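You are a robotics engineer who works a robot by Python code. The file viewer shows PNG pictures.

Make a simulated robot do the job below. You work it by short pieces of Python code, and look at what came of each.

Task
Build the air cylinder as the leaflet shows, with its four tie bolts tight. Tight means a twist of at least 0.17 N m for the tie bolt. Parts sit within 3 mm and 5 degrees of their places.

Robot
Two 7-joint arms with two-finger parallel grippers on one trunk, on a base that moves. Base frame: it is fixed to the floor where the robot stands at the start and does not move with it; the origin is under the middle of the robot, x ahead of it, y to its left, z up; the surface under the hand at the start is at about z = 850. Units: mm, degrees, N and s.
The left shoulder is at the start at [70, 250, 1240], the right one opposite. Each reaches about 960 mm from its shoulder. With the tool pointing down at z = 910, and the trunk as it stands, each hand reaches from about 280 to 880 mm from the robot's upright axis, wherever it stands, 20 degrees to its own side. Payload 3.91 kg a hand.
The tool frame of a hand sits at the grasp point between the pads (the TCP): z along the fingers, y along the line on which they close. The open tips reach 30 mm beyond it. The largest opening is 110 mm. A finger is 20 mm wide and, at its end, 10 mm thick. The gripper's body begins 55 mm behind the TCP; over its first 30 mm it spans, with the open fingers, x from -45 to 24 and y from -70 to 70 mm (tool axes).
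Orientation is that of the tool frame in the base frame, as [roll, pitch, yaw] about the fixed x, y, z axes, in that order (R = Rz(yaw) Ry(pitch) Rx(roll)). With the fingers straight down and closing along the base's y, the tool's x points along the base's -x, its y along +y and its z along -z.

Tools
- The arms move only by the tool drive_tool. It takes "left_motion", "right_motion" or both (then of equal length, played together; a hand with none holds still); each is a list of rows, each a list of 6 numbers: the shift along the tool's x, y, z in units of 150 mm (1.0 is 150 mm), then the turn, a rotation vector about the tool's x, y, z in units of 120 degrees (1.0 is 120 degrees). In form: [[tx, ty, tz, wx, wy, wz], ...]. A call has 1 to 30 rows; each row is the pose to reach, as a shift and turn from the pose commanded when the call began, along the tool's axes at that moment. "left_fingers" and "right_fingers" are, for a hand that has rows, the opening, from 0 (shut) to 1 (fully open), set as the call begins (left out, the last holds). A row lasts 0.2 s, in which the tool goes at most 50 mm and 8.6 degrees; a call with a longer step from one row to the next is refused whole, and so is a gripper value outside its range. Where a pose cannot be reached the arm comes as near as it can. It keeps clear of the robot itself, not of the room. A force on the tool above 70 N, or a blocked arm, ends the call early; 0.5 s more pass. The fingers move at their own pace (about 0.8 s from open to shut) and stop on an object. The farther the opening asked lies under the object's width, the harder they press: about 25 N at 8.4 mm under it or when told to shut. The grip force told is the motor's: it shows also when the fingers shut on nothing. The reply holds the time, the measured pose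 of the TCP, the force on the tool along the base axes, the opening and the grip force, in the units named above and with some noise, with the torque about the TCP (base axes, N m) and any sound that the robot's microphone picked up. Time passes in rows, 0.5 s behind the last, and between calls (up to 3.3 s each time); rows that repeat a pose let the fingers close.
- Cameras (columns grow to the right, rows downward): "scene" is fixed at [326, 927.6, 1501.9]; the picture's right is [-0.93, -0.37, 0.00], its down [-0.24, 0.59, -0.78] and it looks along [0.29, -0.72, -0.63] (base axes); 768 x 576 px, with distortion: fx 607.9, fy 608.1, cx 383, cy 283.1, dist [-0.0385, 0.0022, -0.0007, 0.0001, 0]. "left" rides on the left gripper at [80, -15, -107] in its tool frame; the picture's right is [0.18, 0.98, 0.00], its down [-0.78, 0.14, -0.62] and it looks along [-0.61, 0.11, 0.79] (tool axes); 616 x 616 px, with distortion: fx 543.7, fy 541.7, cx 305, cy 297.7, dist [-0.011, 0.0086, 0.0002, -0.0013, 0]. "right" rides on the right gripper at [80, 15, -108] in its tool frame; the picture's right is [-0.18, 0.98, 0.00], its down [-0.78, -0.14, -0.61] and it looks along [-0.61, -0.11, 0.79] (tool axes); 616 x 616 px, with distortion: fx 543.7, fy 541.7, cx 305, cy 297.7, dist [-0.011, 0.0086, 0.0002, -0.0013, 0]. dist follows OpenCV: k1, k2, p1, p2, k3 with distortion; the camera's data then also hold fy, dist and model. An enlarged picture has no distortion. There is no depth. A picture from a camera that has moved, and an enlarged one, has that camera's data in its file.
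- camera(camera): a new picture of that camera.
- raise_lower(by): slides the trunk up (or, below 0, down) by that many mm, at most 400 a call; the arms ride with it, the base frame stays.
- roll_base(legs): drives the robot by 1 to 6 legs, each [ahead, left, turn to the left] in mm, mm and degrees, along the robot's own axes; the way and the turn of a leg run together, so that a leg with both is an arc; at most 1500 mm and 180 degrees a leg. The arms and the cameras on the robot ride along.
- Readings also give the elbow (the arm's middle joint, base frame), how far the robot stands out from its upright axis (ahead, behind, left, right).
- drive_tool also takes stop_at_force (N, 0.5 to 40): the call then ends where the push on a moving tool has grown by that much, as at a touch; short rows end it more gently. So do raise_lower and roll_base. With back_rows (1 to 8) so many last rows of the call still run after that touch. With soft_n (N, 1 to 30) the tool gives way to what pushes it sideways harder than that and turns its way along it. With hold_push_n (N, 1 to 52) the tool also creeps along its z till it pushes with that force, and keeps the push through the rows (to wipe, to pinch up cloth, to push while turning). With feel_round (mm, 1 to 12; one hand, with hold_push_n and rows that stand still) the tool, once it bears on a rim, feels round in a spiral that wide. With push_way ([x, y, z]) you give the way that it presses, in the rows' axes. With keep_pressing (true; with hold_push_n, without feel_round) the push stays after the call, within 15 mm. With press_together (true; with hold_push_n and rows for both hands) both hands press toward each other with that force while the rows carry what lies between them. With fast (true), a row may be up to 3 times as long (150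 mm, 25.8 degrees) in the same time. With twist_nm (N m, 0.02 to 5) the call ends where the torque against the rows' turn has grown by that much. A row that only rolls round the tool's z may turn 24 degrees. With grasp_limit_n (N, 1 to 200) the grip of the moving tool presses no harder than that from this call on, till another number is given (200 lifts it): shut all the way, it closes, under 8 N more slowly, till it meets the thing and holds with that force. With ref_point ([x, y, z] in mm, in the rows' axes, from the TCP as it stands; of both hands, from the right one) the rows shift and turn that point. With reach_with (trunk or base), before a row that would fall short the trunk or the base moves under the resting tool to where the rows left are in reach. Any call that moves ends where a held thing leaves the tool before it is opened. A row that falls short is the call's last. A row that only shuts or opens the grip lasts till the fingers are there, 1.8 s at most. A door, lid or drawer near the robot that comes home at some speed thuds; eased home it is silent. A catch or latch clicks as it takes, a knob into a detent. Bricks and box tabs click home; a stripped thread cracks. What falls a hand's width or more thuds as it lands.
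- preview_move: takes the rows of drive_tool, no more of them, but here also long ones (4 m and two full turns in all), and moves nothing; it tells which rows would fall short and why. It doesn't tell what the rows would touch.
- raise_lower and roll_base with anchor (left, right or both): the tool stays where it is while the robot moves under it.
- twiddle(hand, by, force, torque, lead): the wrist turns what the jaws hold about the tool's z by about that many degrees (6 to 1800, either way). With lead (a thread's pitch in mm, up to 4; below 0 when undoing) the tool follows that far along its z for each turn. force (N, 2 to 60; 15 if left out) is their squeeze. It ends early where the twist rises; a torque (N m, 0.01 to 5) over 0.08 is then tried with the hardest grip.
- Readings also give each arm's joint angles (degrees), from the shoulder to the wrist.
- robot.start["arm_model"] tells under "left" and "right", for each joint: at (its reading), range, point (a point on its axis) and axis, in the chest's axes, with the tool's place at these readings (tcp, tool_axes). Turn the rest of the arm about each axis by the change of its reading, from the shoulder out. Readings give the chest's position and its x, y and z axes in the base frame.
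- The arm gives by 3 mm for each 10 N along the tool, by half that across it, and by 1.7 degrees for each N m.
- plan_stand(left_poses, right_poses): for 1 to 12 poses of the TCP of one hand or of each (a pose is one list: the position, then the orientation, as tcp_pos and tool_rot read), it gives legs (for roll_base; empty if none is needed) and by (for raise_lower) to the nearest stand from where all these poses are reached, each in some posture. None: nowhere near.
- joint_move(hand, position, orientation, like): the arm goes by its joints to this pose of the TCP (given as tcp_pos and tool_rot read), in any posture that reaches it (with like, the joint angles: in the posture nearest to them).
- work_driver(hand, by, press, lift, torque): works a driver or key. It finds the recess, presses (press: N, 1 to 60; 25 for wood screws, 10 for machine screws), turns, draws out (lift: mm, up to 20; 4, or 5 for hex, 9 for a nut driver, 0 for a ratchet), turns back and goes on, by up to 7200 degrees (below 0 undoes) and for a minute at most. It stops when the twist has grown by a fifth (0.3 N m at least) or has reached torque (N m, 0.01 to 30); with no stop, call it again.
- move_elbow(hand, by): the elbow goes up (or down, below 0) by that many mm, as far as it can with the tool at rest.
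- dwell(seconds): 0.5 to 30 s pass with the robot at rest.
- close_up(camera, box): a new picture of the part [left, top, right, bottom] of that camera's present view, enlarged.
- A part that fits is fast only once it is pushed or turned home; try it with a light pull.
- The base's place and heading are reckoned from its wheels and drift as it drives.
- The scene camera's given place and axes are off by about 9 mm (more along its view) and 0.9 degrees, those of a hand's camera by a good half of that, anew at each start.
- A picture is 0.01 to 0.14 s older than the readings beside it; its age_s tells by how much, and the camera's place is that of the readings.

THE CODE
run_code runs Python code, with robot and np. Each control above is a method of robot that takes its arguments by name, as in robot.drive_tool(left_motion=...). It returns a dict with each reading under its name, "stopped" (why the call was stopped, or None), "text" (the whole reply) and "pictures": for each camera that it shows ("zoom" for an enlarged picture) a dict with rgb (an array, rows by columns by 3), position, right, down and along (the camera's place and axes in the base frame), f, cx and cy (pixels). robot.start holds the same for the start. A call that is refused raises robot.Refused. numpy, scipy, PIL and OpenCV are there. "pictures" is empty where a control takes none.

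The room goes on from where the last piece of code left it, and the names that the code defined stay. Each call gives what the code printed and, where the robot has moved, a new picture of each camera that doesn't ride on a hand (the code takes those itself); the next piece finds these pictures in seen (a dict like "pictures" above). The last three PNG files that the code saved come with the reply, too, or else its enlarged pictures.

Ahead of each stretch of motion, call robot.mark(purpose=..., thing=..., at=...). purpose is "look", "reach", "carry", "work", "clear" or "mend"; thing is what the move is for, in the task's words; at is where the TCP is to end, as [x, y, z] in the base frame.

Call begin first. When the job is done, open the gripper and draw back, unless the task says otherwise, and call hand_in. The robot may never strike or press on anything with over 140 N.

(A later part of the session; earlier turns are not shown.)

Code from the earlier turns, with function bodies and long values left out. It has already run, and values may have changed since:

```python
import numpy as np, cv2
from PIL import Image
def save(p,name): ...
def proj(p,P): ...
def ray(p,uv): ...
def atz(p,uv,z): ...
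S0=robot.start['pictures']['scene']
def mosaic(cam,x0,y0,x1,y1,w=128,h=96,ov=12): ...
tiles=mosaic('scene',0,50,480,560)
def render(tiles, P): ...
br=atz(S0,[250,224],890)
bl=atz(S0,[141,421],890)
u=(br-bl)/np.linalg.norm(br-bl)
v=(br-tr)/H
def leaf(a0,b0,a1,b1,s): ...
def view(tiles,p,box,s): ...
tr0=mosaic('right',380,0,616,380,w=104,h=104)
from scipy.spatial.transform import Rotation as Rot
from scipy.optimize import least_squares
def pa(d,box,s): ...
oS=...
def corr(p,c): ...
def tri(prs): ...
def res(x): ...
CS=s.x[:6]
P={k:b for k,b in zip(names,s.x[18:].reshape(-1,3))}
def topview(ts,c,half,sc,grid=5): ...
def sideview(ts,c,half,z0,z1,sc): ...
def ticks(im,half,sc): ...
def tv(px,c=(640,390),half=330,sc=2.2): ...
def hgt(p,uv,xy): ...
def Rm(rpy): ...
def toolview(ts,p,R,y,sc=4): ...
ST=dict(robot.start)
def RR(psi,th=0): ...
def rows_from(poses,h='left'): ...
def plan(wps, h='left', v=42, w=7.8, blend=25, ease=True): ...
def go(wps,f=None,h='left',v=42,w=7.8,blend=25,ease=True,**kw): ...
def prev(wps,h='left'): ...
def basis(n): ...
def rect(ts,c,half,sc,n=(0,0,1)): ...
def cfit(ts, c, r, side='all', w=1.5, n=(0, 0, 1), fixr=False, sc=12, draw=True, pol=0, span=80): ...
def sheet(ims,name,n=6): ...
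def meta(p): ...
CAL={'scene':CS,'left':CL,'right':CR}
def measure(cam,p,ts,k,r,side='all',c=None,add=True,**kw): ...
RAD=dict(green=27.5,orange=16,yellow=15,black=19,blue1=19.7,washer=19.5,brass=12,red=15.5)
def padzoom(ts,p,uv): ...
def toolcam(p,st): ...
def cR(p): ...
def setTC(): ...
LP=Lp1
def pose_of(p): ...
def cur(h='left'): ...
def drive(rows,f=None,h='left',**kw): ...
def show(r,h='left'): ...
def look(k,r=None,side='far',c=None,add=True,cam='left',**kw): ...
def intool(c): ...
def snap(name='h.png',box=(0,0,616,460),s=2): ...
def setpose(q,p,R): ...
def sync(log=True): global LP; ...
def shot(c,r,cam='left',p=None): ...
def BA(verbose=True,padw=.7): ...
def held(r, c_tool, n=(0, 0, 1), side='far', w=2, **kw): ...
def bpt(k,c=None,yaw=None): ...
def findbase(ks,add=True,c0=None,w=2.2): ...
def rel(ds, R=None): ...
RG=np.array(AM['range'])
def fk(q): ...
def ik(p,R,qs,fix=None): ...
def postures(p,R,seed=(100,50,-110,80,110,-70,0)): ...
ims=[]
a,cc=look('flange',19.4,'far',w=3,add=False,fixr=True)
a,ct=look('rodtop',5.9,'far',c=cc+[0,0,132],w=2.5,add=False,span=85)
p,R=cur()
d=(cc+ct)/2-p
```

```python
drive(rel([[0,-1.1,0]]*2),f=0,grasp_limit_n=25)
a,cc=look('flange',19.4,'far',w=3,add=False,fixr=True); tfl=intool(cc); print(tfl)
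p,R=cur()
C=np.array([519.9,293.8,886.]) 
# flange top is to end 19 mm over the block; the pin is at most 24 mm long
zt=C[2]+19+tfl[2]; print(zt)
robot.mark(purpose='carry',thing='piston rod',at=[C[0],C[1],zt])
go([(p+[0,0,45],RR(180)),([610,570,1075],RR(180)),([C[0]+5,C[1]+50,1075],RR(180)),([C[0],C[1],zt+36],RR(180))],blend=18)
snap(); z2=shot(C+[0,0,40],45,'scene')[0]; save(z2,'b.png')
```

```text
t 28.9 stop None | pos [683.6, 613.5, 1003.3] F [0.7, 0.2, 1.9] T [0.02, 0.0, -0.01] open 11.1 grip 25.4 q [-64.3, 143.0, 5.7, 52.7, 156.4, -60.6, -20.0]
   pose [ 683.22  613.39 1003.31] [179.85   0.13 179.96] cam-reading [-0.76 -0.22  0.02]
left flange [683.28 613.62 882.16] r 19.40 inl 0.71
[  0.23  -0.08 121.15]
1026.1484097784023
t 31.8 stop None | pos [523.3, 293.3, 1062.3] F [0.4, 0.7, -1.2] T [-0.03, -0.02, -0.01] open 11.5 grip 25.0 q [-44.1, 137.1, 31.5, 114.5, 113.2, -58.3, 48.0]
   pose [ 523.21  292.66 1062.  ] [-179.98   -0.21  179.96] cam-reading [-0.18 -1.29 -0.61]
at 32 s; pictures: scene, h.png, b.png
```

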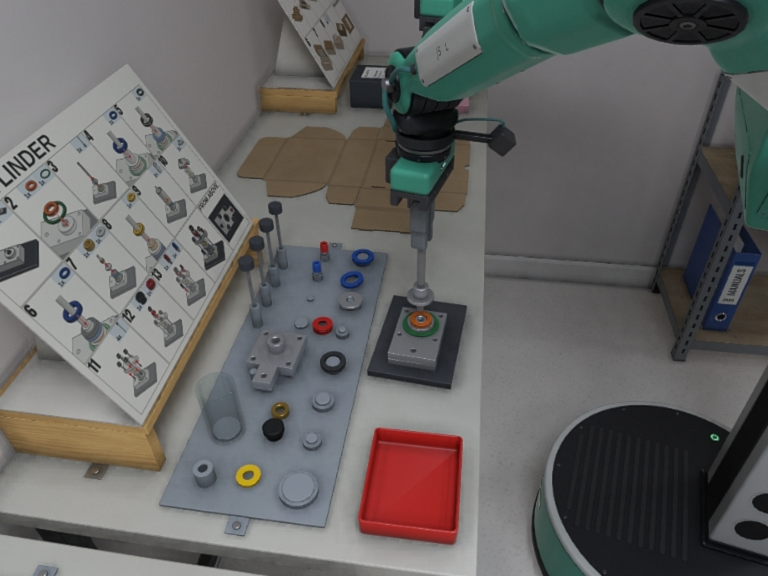

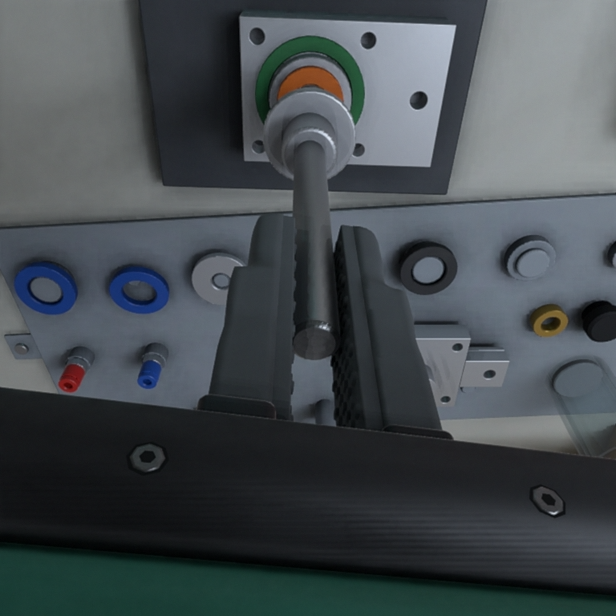

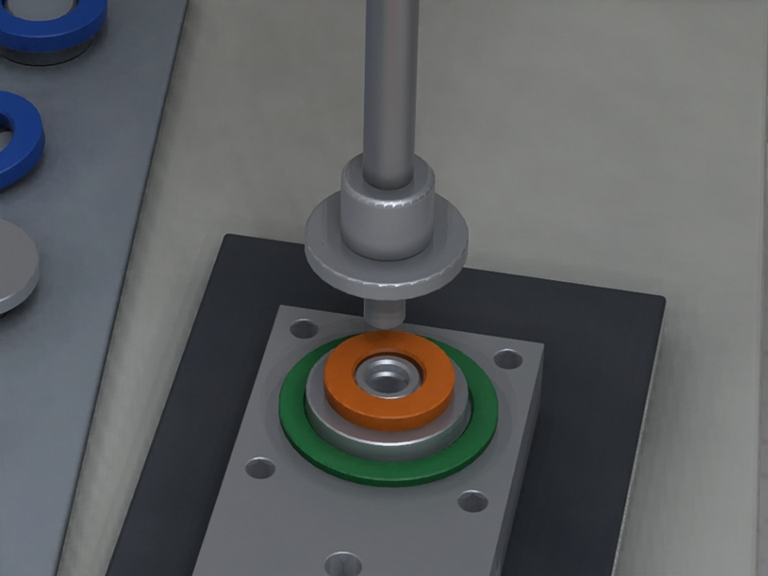

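```python
cb,ims=findbase(['h2','h4','port'],w=3); p,R=cur()
a,cf=look('flange',19.4,'far',c=p+R@tfl,w=2,add=False,fixr=True); ims.append(a); print(intool(cf))
a,cf2=look('flange',18.7,'near',c=cf,w=1,add=False); ims.append(a)
for k in('black','blue1','brass'): ims.append(look(k,w=3,span=88)[0])
ims.append(look('washer',w=2.5,span=60,fixr=True,add=False)[0])
ims.append(look('t4',3.75,'all',w=2.5)[0]); ims.append(look('tport',4.44,'all',w=2.5)[0])
a,cs_=look('flange',19.4,'far',c=cf,w=2,add=False,fixr=True,cam='scene'); ims.append(a)
a,cs2=look('orange',15.9,'far',c=cb+[0,0,14],w=1.2,add=False,fixr=True,cam='scene',span=88); ims.append(a)
sheet(ims,'a.png'); LPr=meta(LP); TB2=shot(P['blue2'],28)
```

```text
left h2 [498.29 263.88 886.  ] r 3.61 inl 0.83
left h4 [490.91 315.4  886.  ] r 3.76 inl 0.87
left port [512.71 346.68 886.  ] r 4.55 inl 0.90
base seen at [520.36 293.3  885.86   8.11] res [ 0.04 -0.05 -0.12  0.03  0.08  0.02 -0.02  0.04]
left flange [522.58 292.54 940.85] r 19.40 inl 0.82
[  0.19  -0.08 121.15]
left flange [523.   292.52 940.85] r 19.49 inl 0.56
left black [618.54 389.62 868.53] r 18.55 inl 0.96
left blue1 [678.17 142.13 868.1 ] r 19.54 inl 0.96
left brass [649.12 490.97 863.17] r 11.81 inl 0.97
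left washer [650.29 257.32 867.7 ] r 19.10 inl 0.75
left t4 [669.93 425.78 877.63] r 3.82 inl 1.00
left tport [690.54 457.67 877.7 ] r 4.46 inl 0.93
scene flange [522.18 289.92 940.85] r 19.40 inl 0.60
scene orange [519.13 293.61 899.86] r 15.90 inl 0.88
at 32 s; pictures: a.png
```

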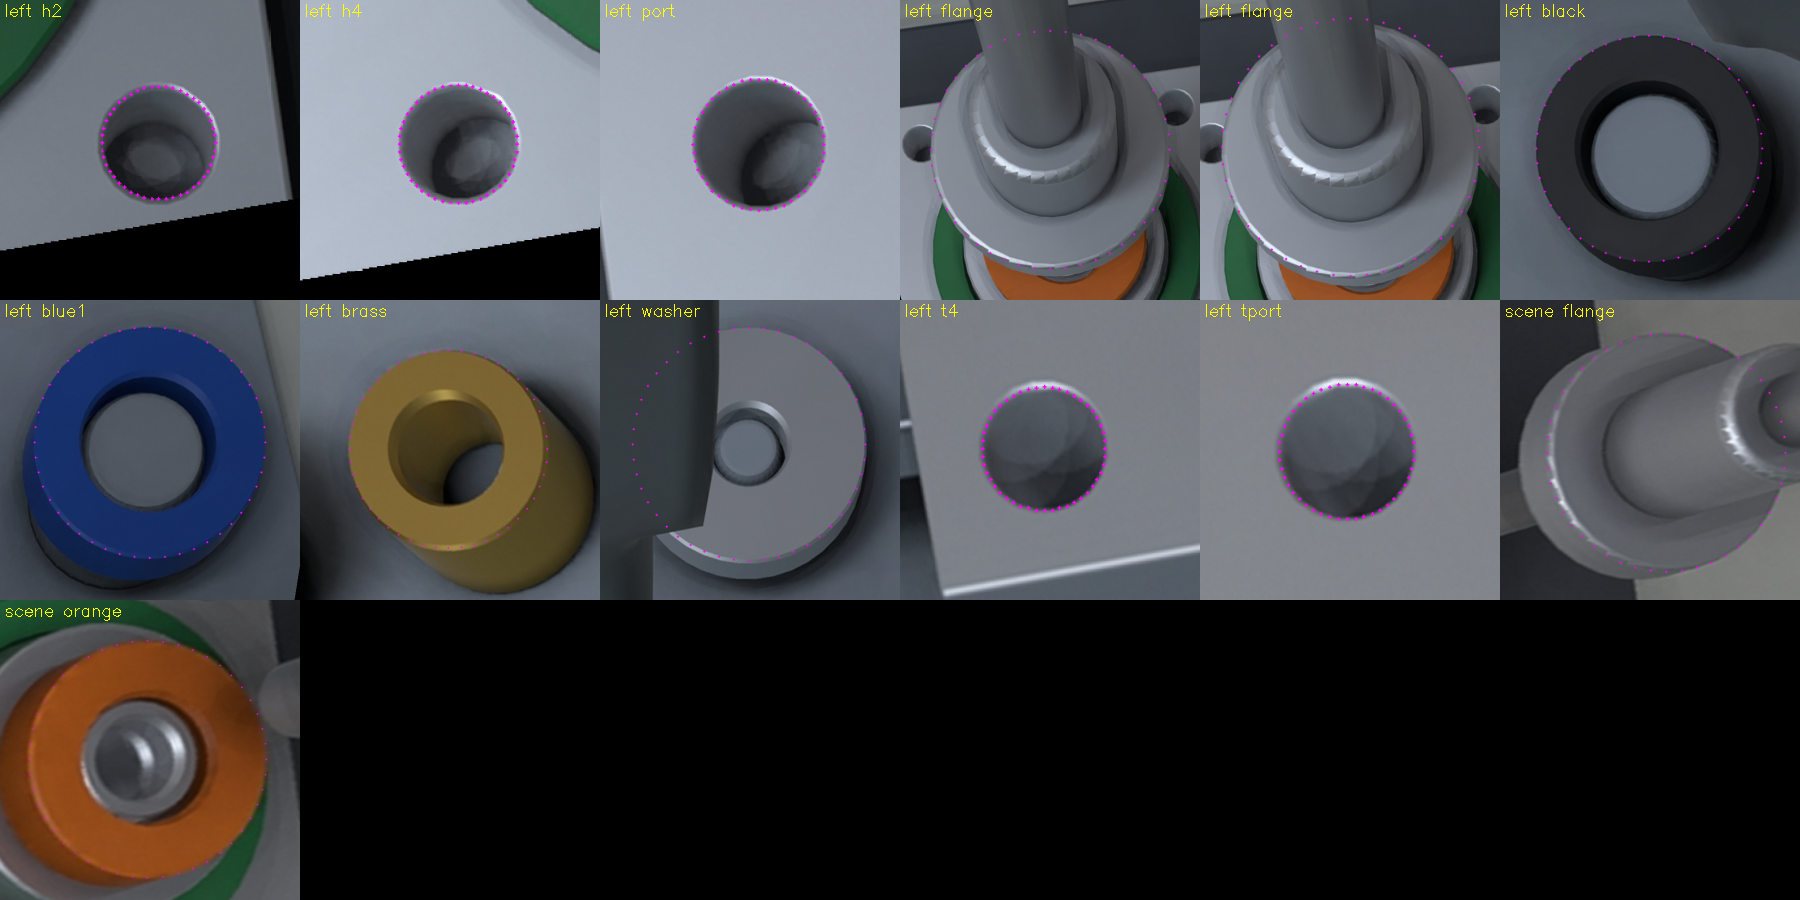

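```python
dx,dy=-1.8,.9
drive(rel([[dx,dy,-z] for z in (3,7,11,15,19,24,29,33,36,38.5,40)]),stop_at_force=5)
cb,ims=findbase(['h4','port'],w=3); z2=shot(C+[0,0,30],40,'scene')[0]; save(z2,'b.png')
a,cs_=look('flange',19.4,'far',c=C+[0,0,19],w=3,add=False,fixr=True,cam='scene'); sheet([a],'a.png')
```

```text
t 34.3 stop None | pos [520.5, 294.0, 1023.7] F [0.9, 0.0, 3.5] T [0.02, -0.13, -0.03] open 11.5 grip 24.8 q [-48.0, 137.8, 29.7, 115.0, 109.4, -53.6, 50.2]
   pose [ 520.06  294.05 1023.47] [ 179.99    0.06 -179.98] cam-reading [-0.87  0.09 -0.47]
left h4 [490.85 315.71 886.  ] r 3.72 inl 0.89
left port [512.61 347.03 886.  ] r 4.53 inl 0.93
base seen at [520.3  293.67 885.66   8.08] res [-0.01 -0.02  0.01  0.02 -0.05  0.01]
scene flange [519.04 294.59 905.  ] r 19.40 inl 0.56
at 34 s; pictures: scene, b.png, a.png
```

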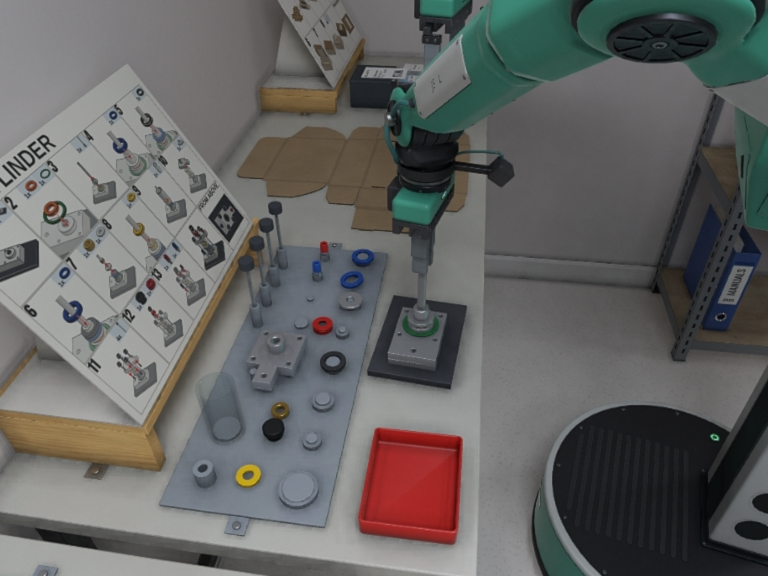

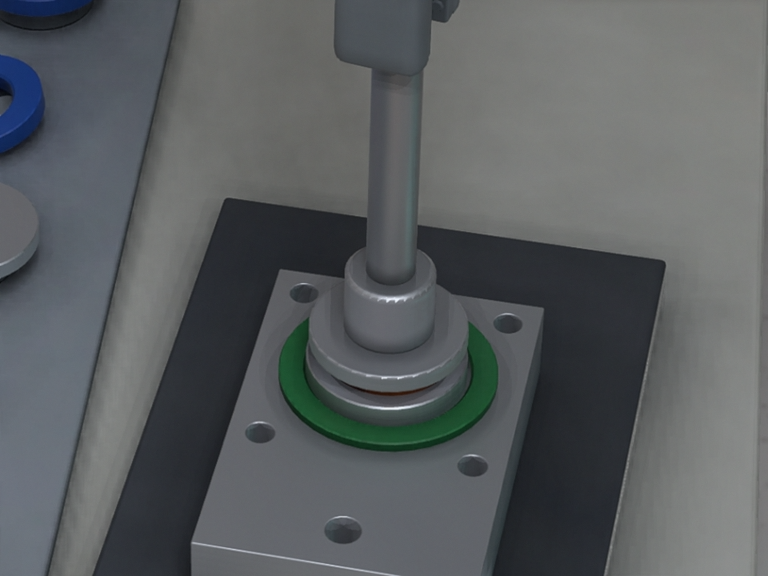

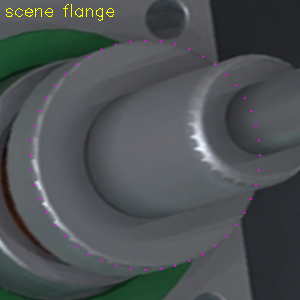

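```python
# finger outline from this picture, before opening
p,R=cur(); ts=[corr(dict(t,**{k:LP[k] for k in('position','right','down','along')}),CAL['left']) for t in mosaic('left',150,190,470,450,w=170,h=170)]
sc=8; Y,Z=np.meshgrid(np.arange(-40,40,1/sc),np.arange(-60,40,1/sc)); im=np.clip(render(ts,p+10*R[:,0]+Y[...,None]*R[:,1]+Z[...,None]*R[:,2])*1.5,0,255).astype(np.uint8)
for y in range(-40,40,10): cv2.line(im,((y+40)*sc,0),((y+40)*sc,800),(255,255,0),1); cv2.putText(im,str(y),((y+40)*sc+2,12),0,.45,(255,255,0),1)
for z in range(-60,40,10): cv2.line(im,(0,(z+60)*sc),(640,(z+60)*sc),(255,255,0),1); cv2.putText(im,str(z),(2,(z+60)*sc-2),0,.45,(255,255,0),1)
Image.fromarray(im).save('f.png')
robot.mark(purpose='clear',thing='piston rod',at=[C[0]+10,C[1],1125])
drive(rel([[0,0,0],[0,0,15],[0,0,45],[4,0,80],[10,0,102]]),f=50)
z2=shot(C+[0,0,80],85,'scene')[0]; save(z2,'b.png')
s=BA(['black','blue1','washer','brass','yellow','h4','tport'])
# tilted ring: fit centre and normal to its silhouettes in three views
views=[[corr(t,CAL['scene']) for t in tiles],[corr(t,CAL['right']) for t in tr0],[corr(t,CAL['left']) for t in TB2]]
def tiltfit(views,c,n,ro=19.45,ri=11.2):
    for it in range(3):
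        obs=[];ims=[]
        for ts in views:
            a,b,nn=basis(n)
            for r_,side in((ro,'far'),(ri,'near')):
                cc,rr,inl,im=cfit(ts,c,r_,side,w=2.5 if it==0 else 1,n=n,span=80); ims.append(im)
                d=c-ts[0]['position']; af=np.arctan2(d@a,d@b)+(np.pi if side=='near' else 0)
                for t in af+np.radians(np.linspace(-75,75,7)): 
                    e=cc+rr*(np.cos(t)*b+np.sin(t)*a); obs.append((ts[0]['position'],e-ts[0]['position'],side))
        def f(x):
            nn=np.array([x[3],x[4],1]); nn/=np.linalg.norm(nn); r=[]
            for o,d,side in obs:
                e=o+d*((x[:3]-o)@nn)/(d@nn); r.append(np.linalg.norm(e-x[:3])-(x[5] if side=='far' else x[6]))
            return np.array(r)
        x=least_squares(f,np.r_[c,n[0]/n[2],n[1]/n[2],ro,ri],loss='soft_l1',f_scale=.2).x; c=x[:3]; n=np.array([x[3],x[4],1]); n/=np.linalg.norm(n)
        print(c,n,'tilt %.1f toward %.1f'%(np.degrees(np.arccos(n[2])),np.degrees(np.arctan2(n[1],n[0]))),x[5:],np.std(f(x)))
    return c,n,ims
cb2,nb2,ims=tiltfit(views,P['blue2'],np.array([.15,.08,.98])); sheet(ims,'a.png')
```

```text
t 37.0 stop None | pos [530.3, 295.5, 1124.7] F [-0.1, 0.3, -0.5] T [-0.04, -0.01, 0.05] open 50.3 grip 0.0 q [-39.4, 135.4, 35.5, 112.0, 118.1, -67.0, 44.7]
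   pose [ 530.33  295.75 1125.14] [-179.97   -0.28  179.94] cam-reading [0.07 0.5  0.89]
left [-2.06  0.14  3.28 -0.01 -0.16  0.25] sd [0.34 0.46 1.11 0.13 0.11 0.07] pad [ 1.1   9.77 29.72] rms 0.33 max 1.46 cam in tool [  77.73  -16.44 -104.81]
black [618.23 389.65 868.46] [0.74 0.37 1.17]
blue1 [676.97 142.43 868.41] [1.05 0.81 1.41]
brass [648.85 490.93 863.21] [0.8  0.45 1.19]
h4 [490.55 315.54 885.99] [0.62 0.3  1.12]
tport [690.4  457.63 877.63] [0.82 0.44 1.18]
washer [649.37 257.45 867.8 ] [0.95 0.95 1.35]
yellow [637.15 592.13 859.56] [0.88 0.49 1.27]
[671.79 202.99 863.11] [0.12 0.09 0.99] tilt 8.7 toward 35.1 [19.67 11.49] 0.3041388294191416
[671.78 203.   863.07] [0.13 0.09 0.99] tilt 8.8 toward 34.6 [19.71 11.45] 0.2938869312125361
[671.81 203.02 863.11] [0.13 0.09 0.99] tilt 8.9 toward 34.1 [19.68 11.53] 0.30619203206839996
at 37 s; pictures: scene, f.png, b.png, a.png
```

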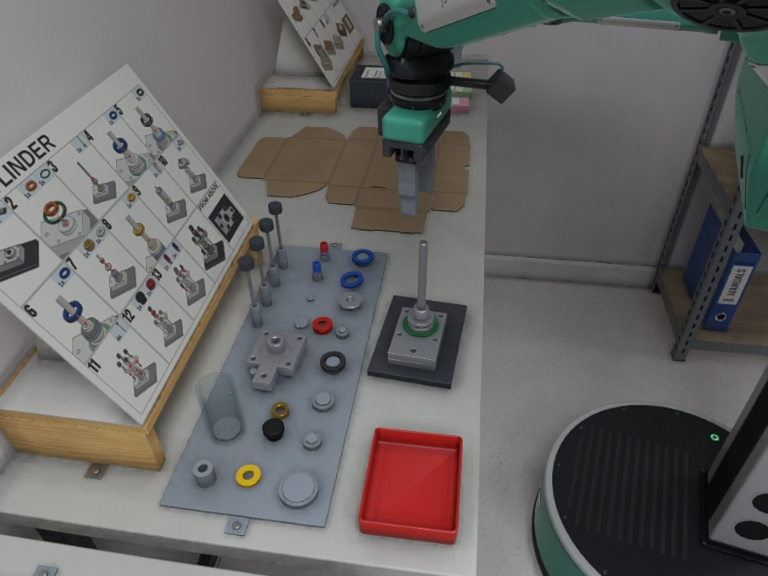

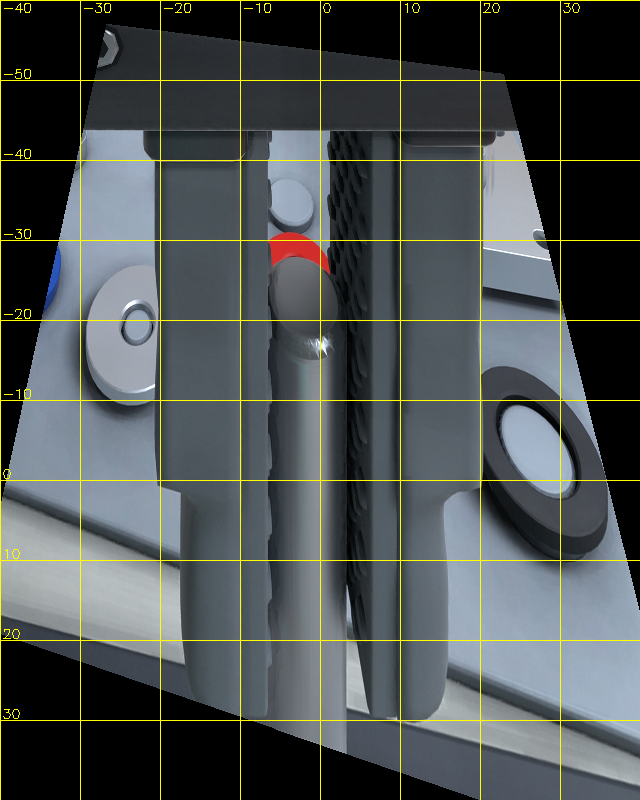

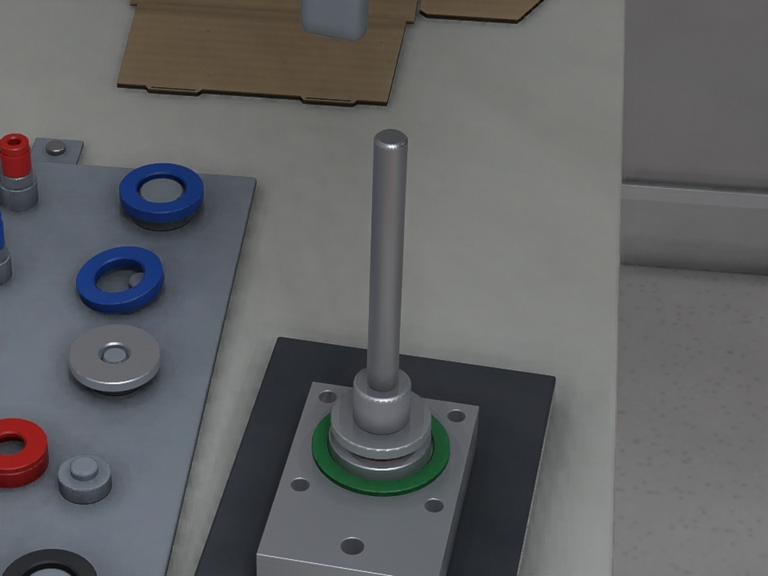

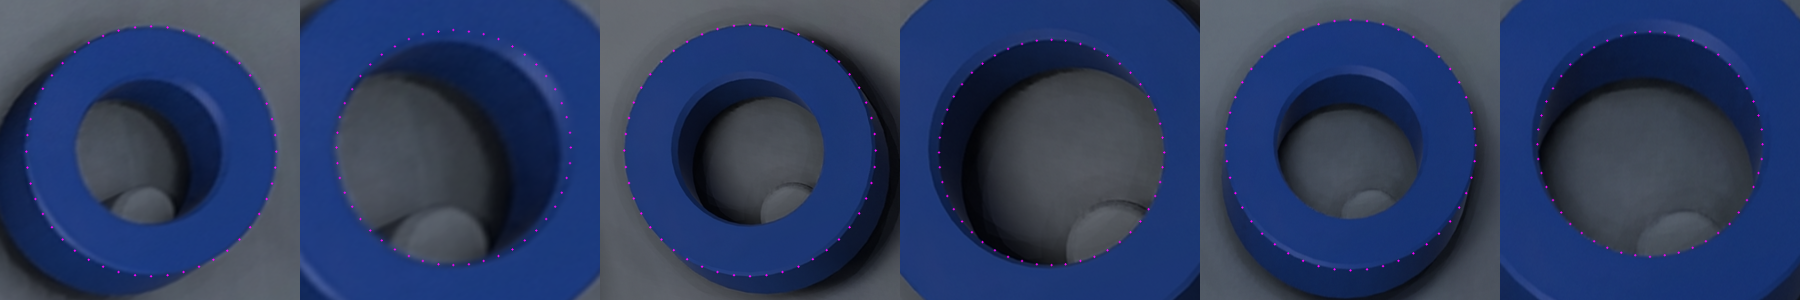

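```python
def boxpts(x,y,z,s=4):
    g=[np.linspace(a,b,max(2,int(np.ceil((b-a)/s))+1)) for a,b in(x,y,z)]; G=np.stack(np.meshgrid(*g,indexing='ij'),-1)
    m=np.zeros(G.shape[:3],bool); m[[0,-1]]=1;m[:,[0,-1]]=1;m[:,:,[0,-1]]=1; return G[m]
def cylpts(r,z0,z1): return np.array([[r*np.cos(a),r*np.sin(a),z] for a in np.linspace(0,6.28,40) for z in np.arange(z0,z1+1,6)])
BODY=np.vstack([boxpts((-24,24),(-70,70),(-112,-55)),boxpts((-45,-24),(-35,35),(-112,-55)),cylpts(38,-150,-100),cylpts(52,-235,-150),boxpts((74,110),(-35,5),(-150,-105)),boxpts((30,80),(-22,0),(-136,-120))])
def grip_pts(w):
    f=np.vstack([boxpts((-10,10),(w/2,w/2+10.5),(1,30),2.5),boxpts((-10,10),(w/2,w/2+14.5),(-43,1)),boxpts((-13,13),(w/2,w/2+16),(-62,-43))]); return np.vstack([f,f*[1,-1,1],BODY])
Sc=corr(S0,CAL['scene'])
for k,uv in zip(['b1','b2','b3','b4'],[(1133,370),(1026,394),(919,420),(811,445)]):
    b=atz(Sc,proj(corr(S0,CS),np.r_[tv(uv),853]),853.3); P[k]=hgt(Sc,oS[k],b); print(k,b,P[k])
P['bfit']=atz(Sc,oS['bfit'],P['rfit'][2]); P['blue2']=cb2
ENV={k:(P[k][:2],r,P[k][2]) for k,r in dict(blue1=19.6,blue2=19.6,washer=19.3,black=18.7,brass=12,yellow=15,red=15.5,cap=14,epeg=15,fpeg=11,rfit=9,bfit=9,b1=11,b2=11,b3=11,b4=11,tboss=12).items()}
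ENV['tube']=(P['tubeb'][:2],24,940); ENV['top']=(P['tboss'][:2],46,878); ENV['tab']=(P['tport'][:2],18,878); ENV['rod']=(C[:2],6,1038); ENV['base']=(C[:2]+[-2,15],62,886); ENV['stack']=(C[:2],20,930)
ENV['holder']=(P['flange'][:2],11,877); ENV['tray']=(np.array([475,520]),78,882); ENV['speg']=(P['speg'][:2],5.5,858); ENV['peg2']=(np.array([636,326]),11,866); ENV['gpeg']=(P['green'][:2],25,865); ENV['opeg']=(P['orange'][:2],12,866)
ln=np.cross(u,v); ln*=-np.sign(ln[0])
def clear(p,R,w,skip=(),n=3):
    Q=np.asarray(p)+grip_pts(w)@R.T; out=[]
    for k,(c,r,zt) in ENV.items():
        if k in skip: continue
        a=np.hypot(*(Q[:,:2]-c).T)-r; b=Q[:,2]-zt; d=np.where((a>0)&(b>0),np.hypot(a,b),np.maximum(a,b)); out.append((round(float(d.min()),1),k))
    m=((Q-bl)@u>-20)&((Q-br)@u<20)&(Q[:,2]>850)&(Q[:,2]<1200)
    if m.any(): out.append((round(float(((Q[m]-br)@ln).min()),1),'leaflet'))
    return sorted(out)[:n]
def slant(cbot,psi,th=30,h=8,dep=30.5,n=None):
    # TCP pose for a ring whose underside's centre is cbot
    R=RR(psi,th); off=np.array([-h*np.cos(np.radians(psi)),-h*np.sin(np.radians(psi)),dep])
    if n is not None:
        ax=np.cross([0,0,1],n); Q=Rot.from_rotvec(ax/np.linalg.norm(ax)*np.arccos(n[2])).as_matrix(); R=Q@R; off=Q@off
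    return np.asarray(cbot)+off,R
TH=dict(blue1=7,blue2=7,black=8,washer=5,brass=10,yellow=5)
for k in TH:
    print(k)
    for psi in (150,180,200,214,240,255,270,290):
        p_,R_=slant(P[k]-[0,0,TH[k]],psi,n=nb2 if k=='blue2' else None); print('  ',psi,clear(p_,R_,2*ENV[k][1]+8,skip=(k,)))
```

```text
b1 [800.78 203.8  853.3 ] [801.38 204.2  978.82]
b2 [790.05 252.13 853.3 ] [790.28 252.29 978.81]
b3 [778.41 300.46 853.3 ] [778.78 300.73 979.23]
b4 [767.22 349.24 853.3 ] [767.27 349.27 979.3 ]
blue1
   150 [(9.4, 'blue2'), (21.0, 'rfit'), (34.7, 'b1')]
   180 [(7.0, 'blue2'), (23.3, 'b1'), (28.6, 'rfit')]
   200 [(7.9, 'blue2'), (18.3, 'b1'), (28.6, 'rfit')]
   214 [(12.0, 'blue2'), (18.6, 'b1'), (28.1, 'b2')]
   240 [(19.6, 'rfit'), (20.7, 'b1'), (23.7, 'blue2')]
   255 [(16.4, 'rfit'), (23.9, 'b1'), (28.6, 'bfit')]
   270 [(19.0, 'rfit'), (30.0, 'bfit'), (36.0, 'blue2')]
   290 [(22.4, 'rfit'), (31.9, 'blue2'), (36.3, 'bfit')]
blue2
   150 [(4.6, 'b2'), (6.1, 'b1'), (7.8, 'bfit')]
   180 [(-5.9, 'b1'), (-4.4, 'b2'), (1.8, 'washer')]
   200 [(-9.0, 'b2'), (1.6, 'b3'), (1.7, 'b1')]
   214 [(-6.8, 'b3'), (-5.6, 'b2'), (-4.4, 'b1')]
   240 [(-8.7, 'b2'), (-3.5, 'b3'), (1.0, 'bfit')]
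   255 [(2.8, 'bfit'), (8.5, 'b2'), (10.1, 'b3')]
   270 [(6.3, 'bfit'), (12.5, 'b3'), (21.0, 'b2')]
   290 [(9.2, 'bfit'), (24.3, 'blue1'), (30.1, 'washer')]
black
   150 [(7.9, 'top'), (20.6, 'epeg'), (24.7, 'tboss')]
   180 [(18.3, 'epeg'), (20.6, 'top'), (21.5, 'peg2')]
   200 [(19.4, 'epeg'), (20.9, 'top'), (21.7, 'peg2')]
   214 [(15.4, 'top'), (19.4, 'peg2'), (20.2, 'epeg')]
   240 [(4.8, 'top'), (23.0, 'peg2'), (27.2, 'tboss')]
   255 [(1.7, 'top'), (27.7, 'tboss'), (30.5, 'peg2')]
   270 [(2.3, 'top'), (31.6, 'base'), (32.2, 'tboss')]
   290 [(2.4, 'top'), (30.5, 'base'), (34.2, 'tboss')]
washer
   150 [(16.6, 'red'), (21.7, 'b3'), (21.7, 'blue2')]
   180 [(8.7, 'blue2'), (16.7, 'b3'), (18.0, 'red')]
   200 [(5.4, 'blue2'), (18.9, 'b3'), (22.0, 'b2')]
   214 [(6.1, 'blue2'), (17.6, 'b3'), (21.0, 'b2')]
   240 [(10.1, 'blue2'), (15.8, 'b3'), (30.3, 'b4')]
   255 [(14.8, 'blue2'), (28.9, 'b4'), (32.4, 'speg')]
   270 [(21.3, 'blue2'), (29.6, 'speg'), (37.4, 'b4')]
   290 [(24.0, 'stack'), (29.8, 'blue2'), (29.8, 'speg')]
brass
   150 [(-8.1, 'tube'), (-2.8, 'cap'), (13.0, 'epeg')]
   180 [(-19.3, 'tube'), (-5.9, 'cap'), (6.5, 'tab')]
   200 [(-22.3, 'tube'), (-4.2, 'cap'), (0.9, 'tab')]
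   214 [(-22.8, 'tube'), (-5.7, 'cap'), (2.3, 'tab')]
   240 [(-23.1, 'tube'), (-1.7, 'cap'), (8.1, 'tab')]
   255 [(-22.0, 'tube'), (2.9, 'cap'), (5.0, 'tab')]
   270 [(-18.7, 'tube'), (5.2, 'tab'), (6.7, 'cap')]
   290 [(-11.0, 'tube'), (11.7, 'cap'), (11.9, 'tab')]
yellow
   150 [(-21.7, 'tube'), (4.9, 'holder'), (14.5, 'gpeg')]
   180 [(-16.9, 'tube'), (17.6, 'holder'), (22.5, 'cap')]
   200 [(-15.3, 'tube'), (20.0, 'cap'), (22.8, 'gpeg')]
   214 [(-7.3, 'tube'), (16.7, 'gpeg'), (19.5, 'cap')]
   240 [(7.0, 'tube'), (7.9, 'gpeg'), (13.5, 'holder')]
   255 [(6.5, 'holder'), (8.3, 'gpeg'), (24.1, 'tube')]
   270 [(3.4, 'holder'), (11.2, 'gpeg'), (25.0, 'tube')]
   290 [(9.2, 'holder'), (10.2, 'gpeg'), (31.4, 'tube')]
at 37 s; pictures: none, as the robot has not moved
```

```python
def segd(a,b,c):
    t=np.clip((c-a)@(b-a)/((b-a)@(b-a)),0,1); return np.linalg.norm(a+t*(b-a)-c)
def armcheck(p,R,q7=-90):
    q=np.array([100,50,-110,80,110,-70,q7],float); out=[]
    for q3 in (-90,-110,-125):
        q,e=ik(np.array(p,float),R,q,(2,q3)); pts=fk(q)[2]
        out.append((q.round(0).astype(int).tolist(),int(segd(pts[3],pts[5],np.r_[C[:2],1038])-55)))
    return out
RH=np.array([578,38,1186.])
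for k in TH:
    print(k)
    for psi in (15,34,50,70,90):
        p_,R_=slant(P[k]-[0,0,TH[k]],psi,n=nb2 if k=='blue2' else None); print('  ',psi,clear(p_,R_,2*ENV[k][1]+8,skip=(k,)),armcheck(p_,R_)[1])
for psi in (15,34,60,90):
    for z in (1050,905):
        p_,R_=slant([C[0],C[1],z],psi); print(psi,z,armcheck(p_,R_))
```

```text
blue1
   15 [(7.0, 'blue2'), (47.5, 'rfit'), (48.7, 'bfit')] ([84, 28, -110, 94, 51, -67, -85], 36)
   34 [(8.4, 'blue2'), (38.9, 'rfit'), (58.9, 'bfit')] ([84, 24, -110, 89, 55, -76, -69], 49)
   50 [(12.1, 'blue2'), (30.3, 'rfit'), (62.7, 'washer')] ([84, 20, -110, 84, 60, -83, -57], 58)
   70 [(21.4, 'blue2'), (22.3, 'rfit'), (60.2, 'bfit')] ([84, 15, -110, 75, 68, -89, -44], 68)
   90 [(23.0, 'rfit'), (30.0, 'blue2'), (49.5, 'bfit')] ([84, 11, -110, 66, 77, -93, -32], 75)
blue2
   15 [(4.4, 'washer'), (7.2, 'blue1'), (36.6, 'bfit')] ([85, 37, -110, 93, 62, -60, -96], 18)
   34 [(4.3, 'washer'), (9.9, 'blue1'), (28.0, 'bfit')] ([85, 32, -110, 89, 64, -70, -79], 31)
   50 [(1.8, 'washer'), (16.0, 'blue1'), (19.7, 'bfit')] ([85, 28, -110, 84, 68, -77, -67], 41)
   70 [(8.0, 'washer'), (11.8, 'bfit'), (25.3, 'blue1')] ([85, 23, -110, 76, 75, -85, -54], 51)
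   90 [(8.1, 'bfit'), (18.6, 'washer'), (27.3, 'rfit')] ([84, 19, -110, 67, 83, -91, -42], 56)
black
   15 [(13.3, 'rod'), (19.7, 'epeg'), (21.9, 'peg2')] ([83, 62, -110, 106, 47, -55, -102], 16)
   34 [(-2.3, 'rod'), (14.2, 'top'), (17.2, 'epeg')] ([83, 57, -110, 104, 47, -67, -83], -10)
   50 [(-4.6, 'rod'), (6.0, 'top'), (18.4, 'epeg')] ([84, 53, -110, 101, 50, -75, -69], -14)
   70 [(0.3, 'top'), (8.3, 'rod'), (25.3, 'stack')] ([84, 48, -110, 96, 57, -83, -53], 1)
   90 [(2.2, 'top'), (24.4, 'rod'), (24.7, 'stack')] ([85, 44, -110, 89, 66, -89, -40], 22)
washer
   15 [(5.7, 'blue2'), (14.3, 'rod'), (16.2, 'red')] ([84, 45, -110, 103, 47, -64, -90], -8)
   34 [(6.0, 'blue2'), (22.4, 'red'), (22.5, 'peg2')] ([84, 40, -110, 100, 50, -74, -73], 4)
   50 [(10.6, 'blue2'), (24.7, 'peg2'), (30.7, 'red')] ([84, 36, -110, 95, 55, -81, -60], 14)
   70 [(19.3, 'blue2'), (29.4, 'speg'), (33.8, 'peg2')] ([85, 31, -110, 88, 63, -87, -46], 26)
   90 [(28.3, 'blue2'), (29.8, 'speg'), (34.1, 'red')] ([85, 27, -110, 80, 72, -92, -33], 37)
brass
   15 [(-4.2, 'cap'), (4.8, 'tab'), (24.0, 'tube')] ([83, 66, -110, 93, 56, -45, -119], 118)
   34 [(-5.7, 'cap'), (6.3, 'tab'), (23.8, 'top')] ([83, 62, -110, 93, 52, -56, -97], 91)
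   50 [(-8.4, 'cap'), (8.0, 'tab'), (19.9, 'top')] ([83, 58, -110, 91, 53, -65, -82], 79)
   70 [(-0.9, 'cap'), (2.0, 'tab'), (19.1, 'top')] ([84, 53, -110, 85, 58, -75, -66], 80)
   90 [(2.4, 'tab'), (5.6, 'cap'), (16.1, 'epeg')] ([84, 49, -110, 78, 65, -82, -53], 92)
yellow
   15 [(18.0, 'cap'), (24.5, 'tube'), (25.0, 'holder')] ([83, 72, -110, 85, 67, -39, -137], 217)
   34 [(16.1, 'tube'), (17.2, 'cap'), (21.2, 'gpeg')] ([83, 69, -110, 86, 58, -48, -110], 188)
   50 [(2.0, 'tube'), (15.1, 'gpeg'), (19.2, 'holder')] ([83, 66, -110, 85, 56, -58, -93], 170)
   70 [(-9.3, 'tube'), (10.1, 'holder'), (10.7, 'gpeg')] ([83, 61, -110, 80, 59, -68, -77], 162)
   90 [(-18.6, 'tube'), (6.5, 'holder'), (11.2, 'gpeg')] ([83, 55, -110, 73, 65, -76, -63], 166)
15 1050 [([91, 64, -90, 132, 61, -87, -96], 176), ([108, 63, -110, 132, 63, -79, -92], 176), ([121, 60, -125, 132, 65, -72, -89], 176)]
15 905 [([68, 62, -90, 128, 40, -78, -92], 65), ([85, 61, -110, 128, 41, -72, -85], 65), ([98, 57, -125, 128, 43, -67, -79], 65)]
34 1050 [([91, 58, -90, 130, 62, -98, -77], 175), ([108, 57, -110, 130, 66, -89, -72], 176), ([121, 53, -125, 130, 69, -81, -69], 176)]
34 905 [([69, 57, -90, 125, 41, -90, -74], 64), ([86, 55, -110, 125, 45, -83, -67], 65), ([98, 51, -125, 125, 48, -77, -60], 65)]
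60 1050 [([91, 51, -90, 124, 68, -110, -52], 166), ([108, 50, -110, 124, 74, -99, -48], 175), ([120, 45, -125, 124, 79, -89, -46], 176)]
60 905 [([70, 50, -90, 119, 49, -103, -51], 52), ([87, 48, -110, 119, 56, -93, -43], 57), ([99, 44, -125, 119, 61, -85, -38], 61)]
90 1050 [([90, 46, -90, 114, 78, -118, -25], 156), ([107, 44, -110, 114, 86, -105, -23], 171), ([118, 40, -125, 114, 92, -95, -23], 176)]
90 905 [([73, 45, -90, 110, 62, -110, -25], 32), ([88, 43, -110, 110, 71, -99, -20], 44), ([100, 38, -125, 110, 78, -89, -17], 53)]
at 37 s; pictures: none, as the robot has not moved
```

```python
qn=np.array(ST['left_joint angles'])
for tgt,psi in(([660,260,1130],270),([640,300,1130],270),([660,260,1130],240)):
  for q3 in(-60,-80,-100,-115):
    q,e=ik(np.array(tgt,float),RR(psi,30),np.array([80,45,-95,80,106,-70,120.]),(2,q3))
    path=[fk(qn+(q-qn)*t) for t in np.linspace(0,1,41)]; Pp=np.array([a[0] for a in path])
    dev=max(segd(Pp[0],Pp[-1],x) for x in Pp); low=min((a[0]+grip_pts(50)@a[1].T)[:,2].min() for a in path)
    print(tgt,psi,q.round(0),'dev %.0f lowest %.0f'%(dev,low),'elbow',fk(q)[2][3].round(0),'xmax %.0f ymin %.0f ymax %.0f'%(Pp[:,0].max(),Pp[:,1].min(),Pp[:,1].max()))
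```

```text
[660, 260, 1130] 270 [ 76.  47. -60.  84. 103. -91. 127.] dev 265 lowest 1035 elbow [ 353.  529. 1182.] xmax 660 ymin 260 ymax 558
[660, 260, 1130] 270 [ 89.  50. -80.  84. 113. -82. 124.] dev 263 lowest 1030 elbow [ 345.  542. 1238.] xmax 660 ymin 260 ymax 555
[660, 260, 1130] 270 [ 102.   50. -100.   84.  124.  -74.  120.] dev 260 lowest 1020 elbow [ 340.  542. 1293.] xmax 660 ymin 260 ymax 551
[660, 260, 1130] 270 [ 111.   48. -115.   84.  132.  -68.  115.] dev 256 lowest 1011 elbow [ 338.  533. 1335.] xmax 660 ymin 260 ymax 546
[640, 300, 1130] 270 [ 75.  52. -60.  86. 105. -91. 124.] dev 264 lowest 1047 elbow [ 324.  556. 1186.] xmax 640 ymin 294 ymax 555
[640, 300, 1130] 270 [ 89.  55. -80.  86. 114. -83. 121.] dev 264 lowest 1040 elbow [ 316.  567. 1238.] xmax 640 ymin 294 ymax 555
[640, 300, 1130] 270 [ 102.   55. -100.   86.  123.  -76.  117.] dev 263 lowest 1030 elbow [ 312.  567. 1289.] xmax 640 ymin 294 ymax 553
[640, 300, 1130] 270 [ 112.   53. -115.   86.  131.  -70.  113.] dev 260 lowest 1019 elbow [ 310.  559. 1328.] xmax 640 ymin 294 ymax 549
[660, 260, 1130] 240 [  78.   39.  -60.   72.  105. -107.   98.] dev 288 lowest 1015 elbow [ 386.  491. 1185.] xmax 660 ymin 260 ymax 579
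[660, 260, 1130] 240 [ 89.  42. -80.  72. 117. -98.  94.] dev 282 lowest 1008 elbow [ 379.  505. 1239.] xmax 660 ymin 260 ymax 573
[660, 260, 1130] 240 [ 100.   42. -100.   72.  128.  -90.   89.] dev 277 lowest 995 elbow [ 375.  505. 1294.] xmax 660 ymin 260 ymax 566
[660, 260, 1130] 240 [ 109.   40. -115.   72.  138.  -85.   84.] dev 271 lowest 983 elbow [ 373.  496. 1335.] xmax 660 ymin 260 ymax 559
at 37 s; pictures: none, as the robot has not moved
```

```python
pb,Rb=slant(P['blue1']-[0,0,7],270)
robot.mark(purpose='reach',thing='first blue piston seal',at=list(pb))
try:
    r=robot.joint_move(hand='left',position=[640,300,1130],orientation=[180,-30,-90],like=[98,55,-94,86,120,-78,118]); ST.update(r); show(r); sync(); print(r['left_elbow'],r['chest position'])
except robot.Refused as e: print('refused',e)
```

```text
t 42.9 stop None | pos [639.4, 300.2, 1129.2] F [-0.5, 0.4, 0.6] T [0.0, 0.01, 0.02] open 50.3 grip 0.2 q [96.3, 55.7, -90.1, 87.1, 119.0, -79.5, 120.2]
   pose [ 639.14  300.22 1130.72] [-179.96  -30.07  -90.19] cam-reading [-0.51  0.03  3.05]
[311.0, 570.7, 1264.3] [4.3, 2.1, 1237.2]
at 43 s; pictures: scene
```

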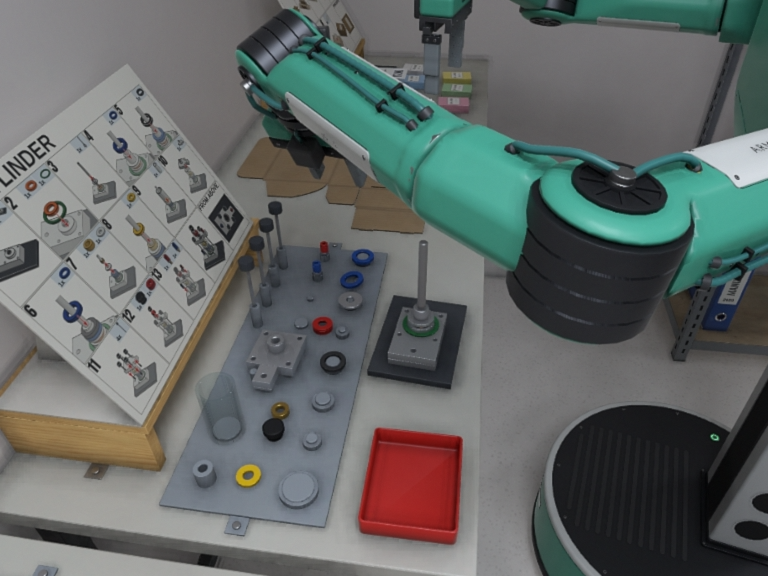

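```python
snap(); q=corr(LP,CAL['left'])
for k in ['blue1','washer','black','red','t2','t4','h1','h3','h2','port','rfit','b1','b2','b3','b4']: print(k,proj(q,P[k]).round(0),end='; ')
```

```text
blue1 [253.   2.]; washer [270. 180.]; black [287. 366.]; red [232. 266.]; t2 [207. 338.]; t4 [210. 408.]; h1 [410. 221.]; h3 [408. 294.]; h2 [482. 222.]; port [442. 333.]; rfit [145.  -4.]; b1 [-34.  -3.]; b2 [-16. 107.]; b3 [  1. 212.]; b4 [ 18. 312.];
at 43 s; pictures: h.png
```

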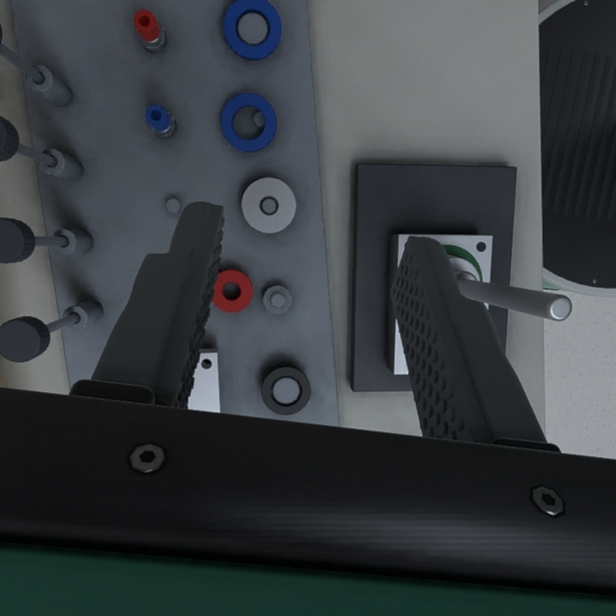

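```python
def snap(name='h.png'):
    save(LP,name)
ims=[]
ims.append(look('washer',19.2,'all',w=3)[0]); ims.append(look('black',w=3,span=88)[0]); ims.append(look('t2',3.77,'all',w=2.5)[0]); ims.append(look('h2',3.7,'all',w=2.5)[0])
ims.append(look('red',w=3,span=88,add=False)[0])
a,cc=look('rodtop',4.5,'all',c=np.r_[C[:2],1037],w=2,add=False); ims.append(a)
sheet(ims,'a.png'); s=BA(['black','blue1','washer','brass','yellow','h4','h2','tport'])
```

```text
left washer [649.53 257.54 867.8 ] r 19.36 inl 0.72
left black [618.07 389.91 868.46] r 18.56 inl 1.00
left t2 [678.41 374.72 877.65] r 3.91 inl 0.96
left h2 [497.71 264.06 885.99] r 3.72 inl 0.98
left red [667.93 321.84 865.36] r 15.44 inl 0.79
left rodtop [ 520.11  293.04 1037.  ] r 4.63 inl 0.58
left [-2.1   0.18  3.24 -0.   -0.15  0.26] sd [0.29 0.43 0.97 0.11 0.09 0.07] pad [ 1.11  9.77 29.71] rms 0.32 max 1.46 cam in tool [  77.72  -16.47 -104.86]
black [618.19 389.71 868.51] [0.56 0.32 1.  ]
blue1 [677.05 142.43 868.36] [0.8  0.61 1.21]
brass [648.79 490.99 863.28] [0.66 0.4  1.05]
h2 [497.79 264.05 885.98] [0.52 0.31 0.98]
h4 [490.54 315.55 885.98] [0.51 0.28 0.97]
tport [690.34 457.69 877.67] [0.66 0.39 1.03]
washer [649.53 257.4  867.68] [0.58 0.43 1.12]
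yellow [637.1  592.17 859.62] [0.75 0.44 1.12]
at 43 s; pictures: a.png
```

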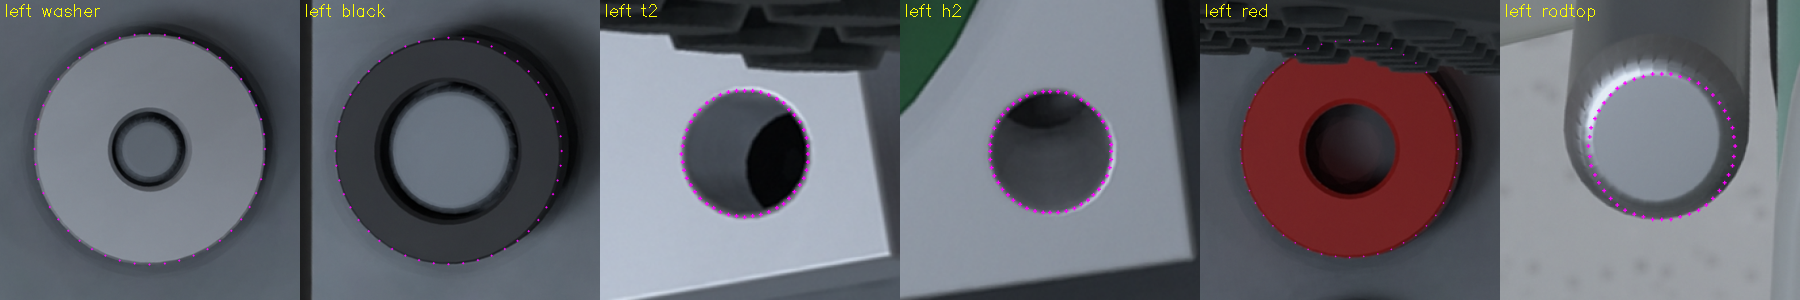

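```python
def armcl(p,R,d3=(-15,0,15)):
    q=np.array(ST['left_joint angles']); out=[]
    for d in d3:
        qq,e=ik(np.array(p,float),R,q,(2,q[2]+d)); pts=fk(qq)[2]; out.append((qq.round(0).astype(int).tolist(),int(segd(pts[3],pts[5],np.r_[C[:2],1038])-55)))
    return out
for psi in(270,250,240):
    pb,Rb=slant(P['blue1']-[0,0,7],psi); print(psi,armcl(pb,Rb),clear(pb,Rb,50,skip=('blue1',)))
```

```text
270 [([82, 35, -105, 76, 117, -52, 118], 38), ([73, 36, -90, 76, 105, -59, 121], 24), ([64, 35, -75, 76, 95, -67, 123], 9)] [(17.5, 'rfit'), (30.0, 'bfit'), (36.4, 'blue2')]
250 [([82, 30, -105, 66, 123, -64, 94], 48), ([74, 31, -90, 66, 111, -71, 98], 31), ([66, 30, -75, 66, 100, -78, 100], 13)] [(15.9, 'rfit'), (19.2, 'b1'), (28.2, 'blue2')]
240 [([82, 27, -105, 61, 125, -70, 84], 49), ([74, 28, -90, 61, 112, -77, 87], 31), ([67, 27, -75, 61, 101, -83, 89], 11)] [(19.0, 'rfit'), (20.6, 'b1'), (23.7, 'blue2')]
at 43 s; pictures: none, as the robot has not moved
```

```python
pb,Rb=slant(P['blue1']-[0,0,7],255)
go([(pb+[-3,25,110],Rb),(pb+[0,0,40],Rb)],f=50)
print(ST['left_elbow'],armcl(pb,Rb,(0,-10)))
RAD['blue1']=19.5
t,a=held(19.5,intool(P['blue1']),span=88,w=2.5); sheet([a],'a.png'); snap()
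```

```text
t 44.8 stop None | pos [680.3, 149.5, 930.7] F [-0.3, -0.6, -0.1] T [-0.01, -0.03, 0.0] open 50.3 grip 0.0 q [79.4, 33.6, -93.5, 72.4, 113.7, -67.7, 106.0]
   pose [679.92 148.46 930.88] [ 179.79  -30.22 -104.73] cam-reading [-0.76 -2.08  0.36]
[408.7, 455.6, 1175.2] [([76, 32, -94, 69, 113, -66, 103], 34), ([81, 32, -103, 69, 121, -61, 100], 45)]
in tool [-25.08   1.01  56.23] world [677.06 142.36 869.67] inl 1.00
at 45 s; pictures: scene, a.png, h.png
```

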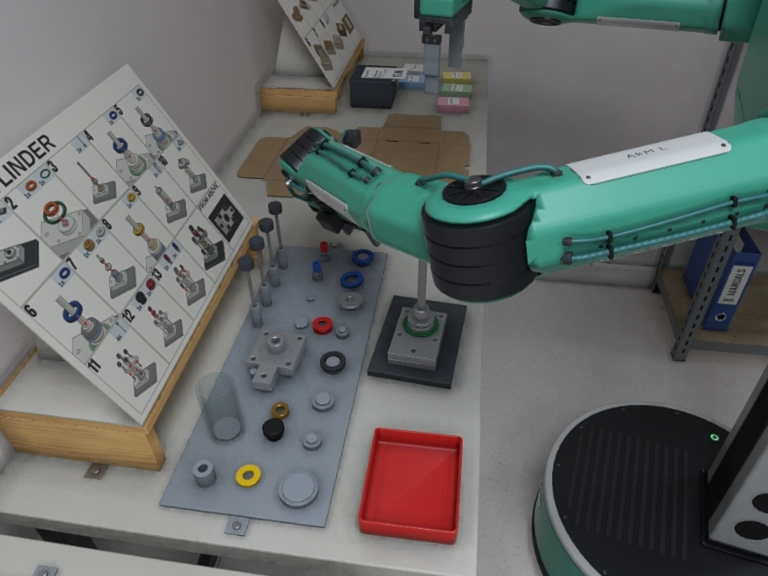

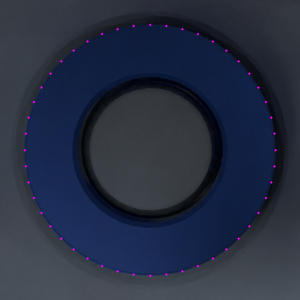

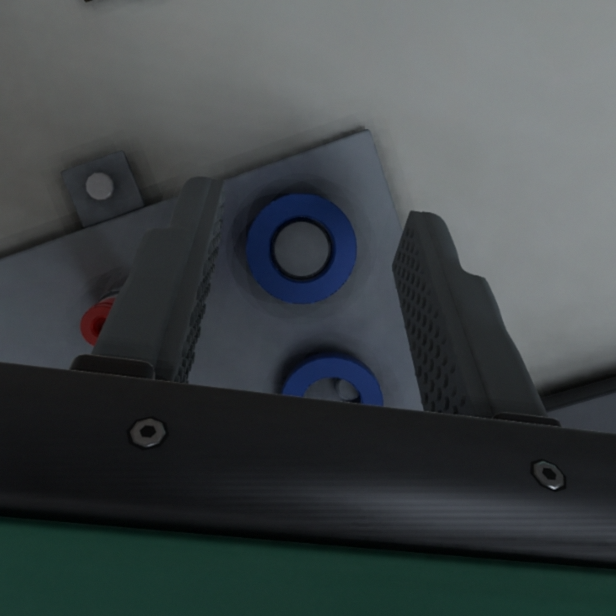

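```python
def approach(pt,Rt,fr=(.35,.7,.92,1),f=None,**kw):
    p,R=cur(); d=pt-p
    return drive(rows_from([(p+d*[min(1,k*2.2),min(1,k*2.2),k],Rt) for k in fr]),f,**kw)
def hd(c):
    # a point as (along the heading, sideways, depth under the TCP)
    p,R=cur(); e=R[:,0]*[1,1,0]; e/=np.linalg.norm(e); d=np.asarray(c)-p; return np.array([d@e,d@R[:,1],-d[2]])
pb,Rb=slant([677.06,142.36,868.6-7],255)
approach(pb,Rb)
t,a=held(19.6,intool(P['blue1']),span=88,w=2); p,R=cur(); print(hd(p+R@t)); sheet([a],'a.png'); snap()
```

```text
t 46.1 stop None | pos [679.3, 152.2, 892.3] F [-0.2, 0.8, 0.3] T [0.01, 0.05, 0.07] open 50.3 grip 0.1 q [76.4, 32.9, -94.5, 70.1, 113.0, -65.0, 103.2]
   pose [678.63 152.02 891.52] [-179.77  -29.88 -104.97] cam-reading [-1.35 -0.37 -1.57]
in tool [-3.03 -0.83 25.2 ] world [676.96 142.18 868.16] inl 0.93
[ 9.93 -0.83 23.36]
at 46 s; pictures: scene, a.png, h.png
```

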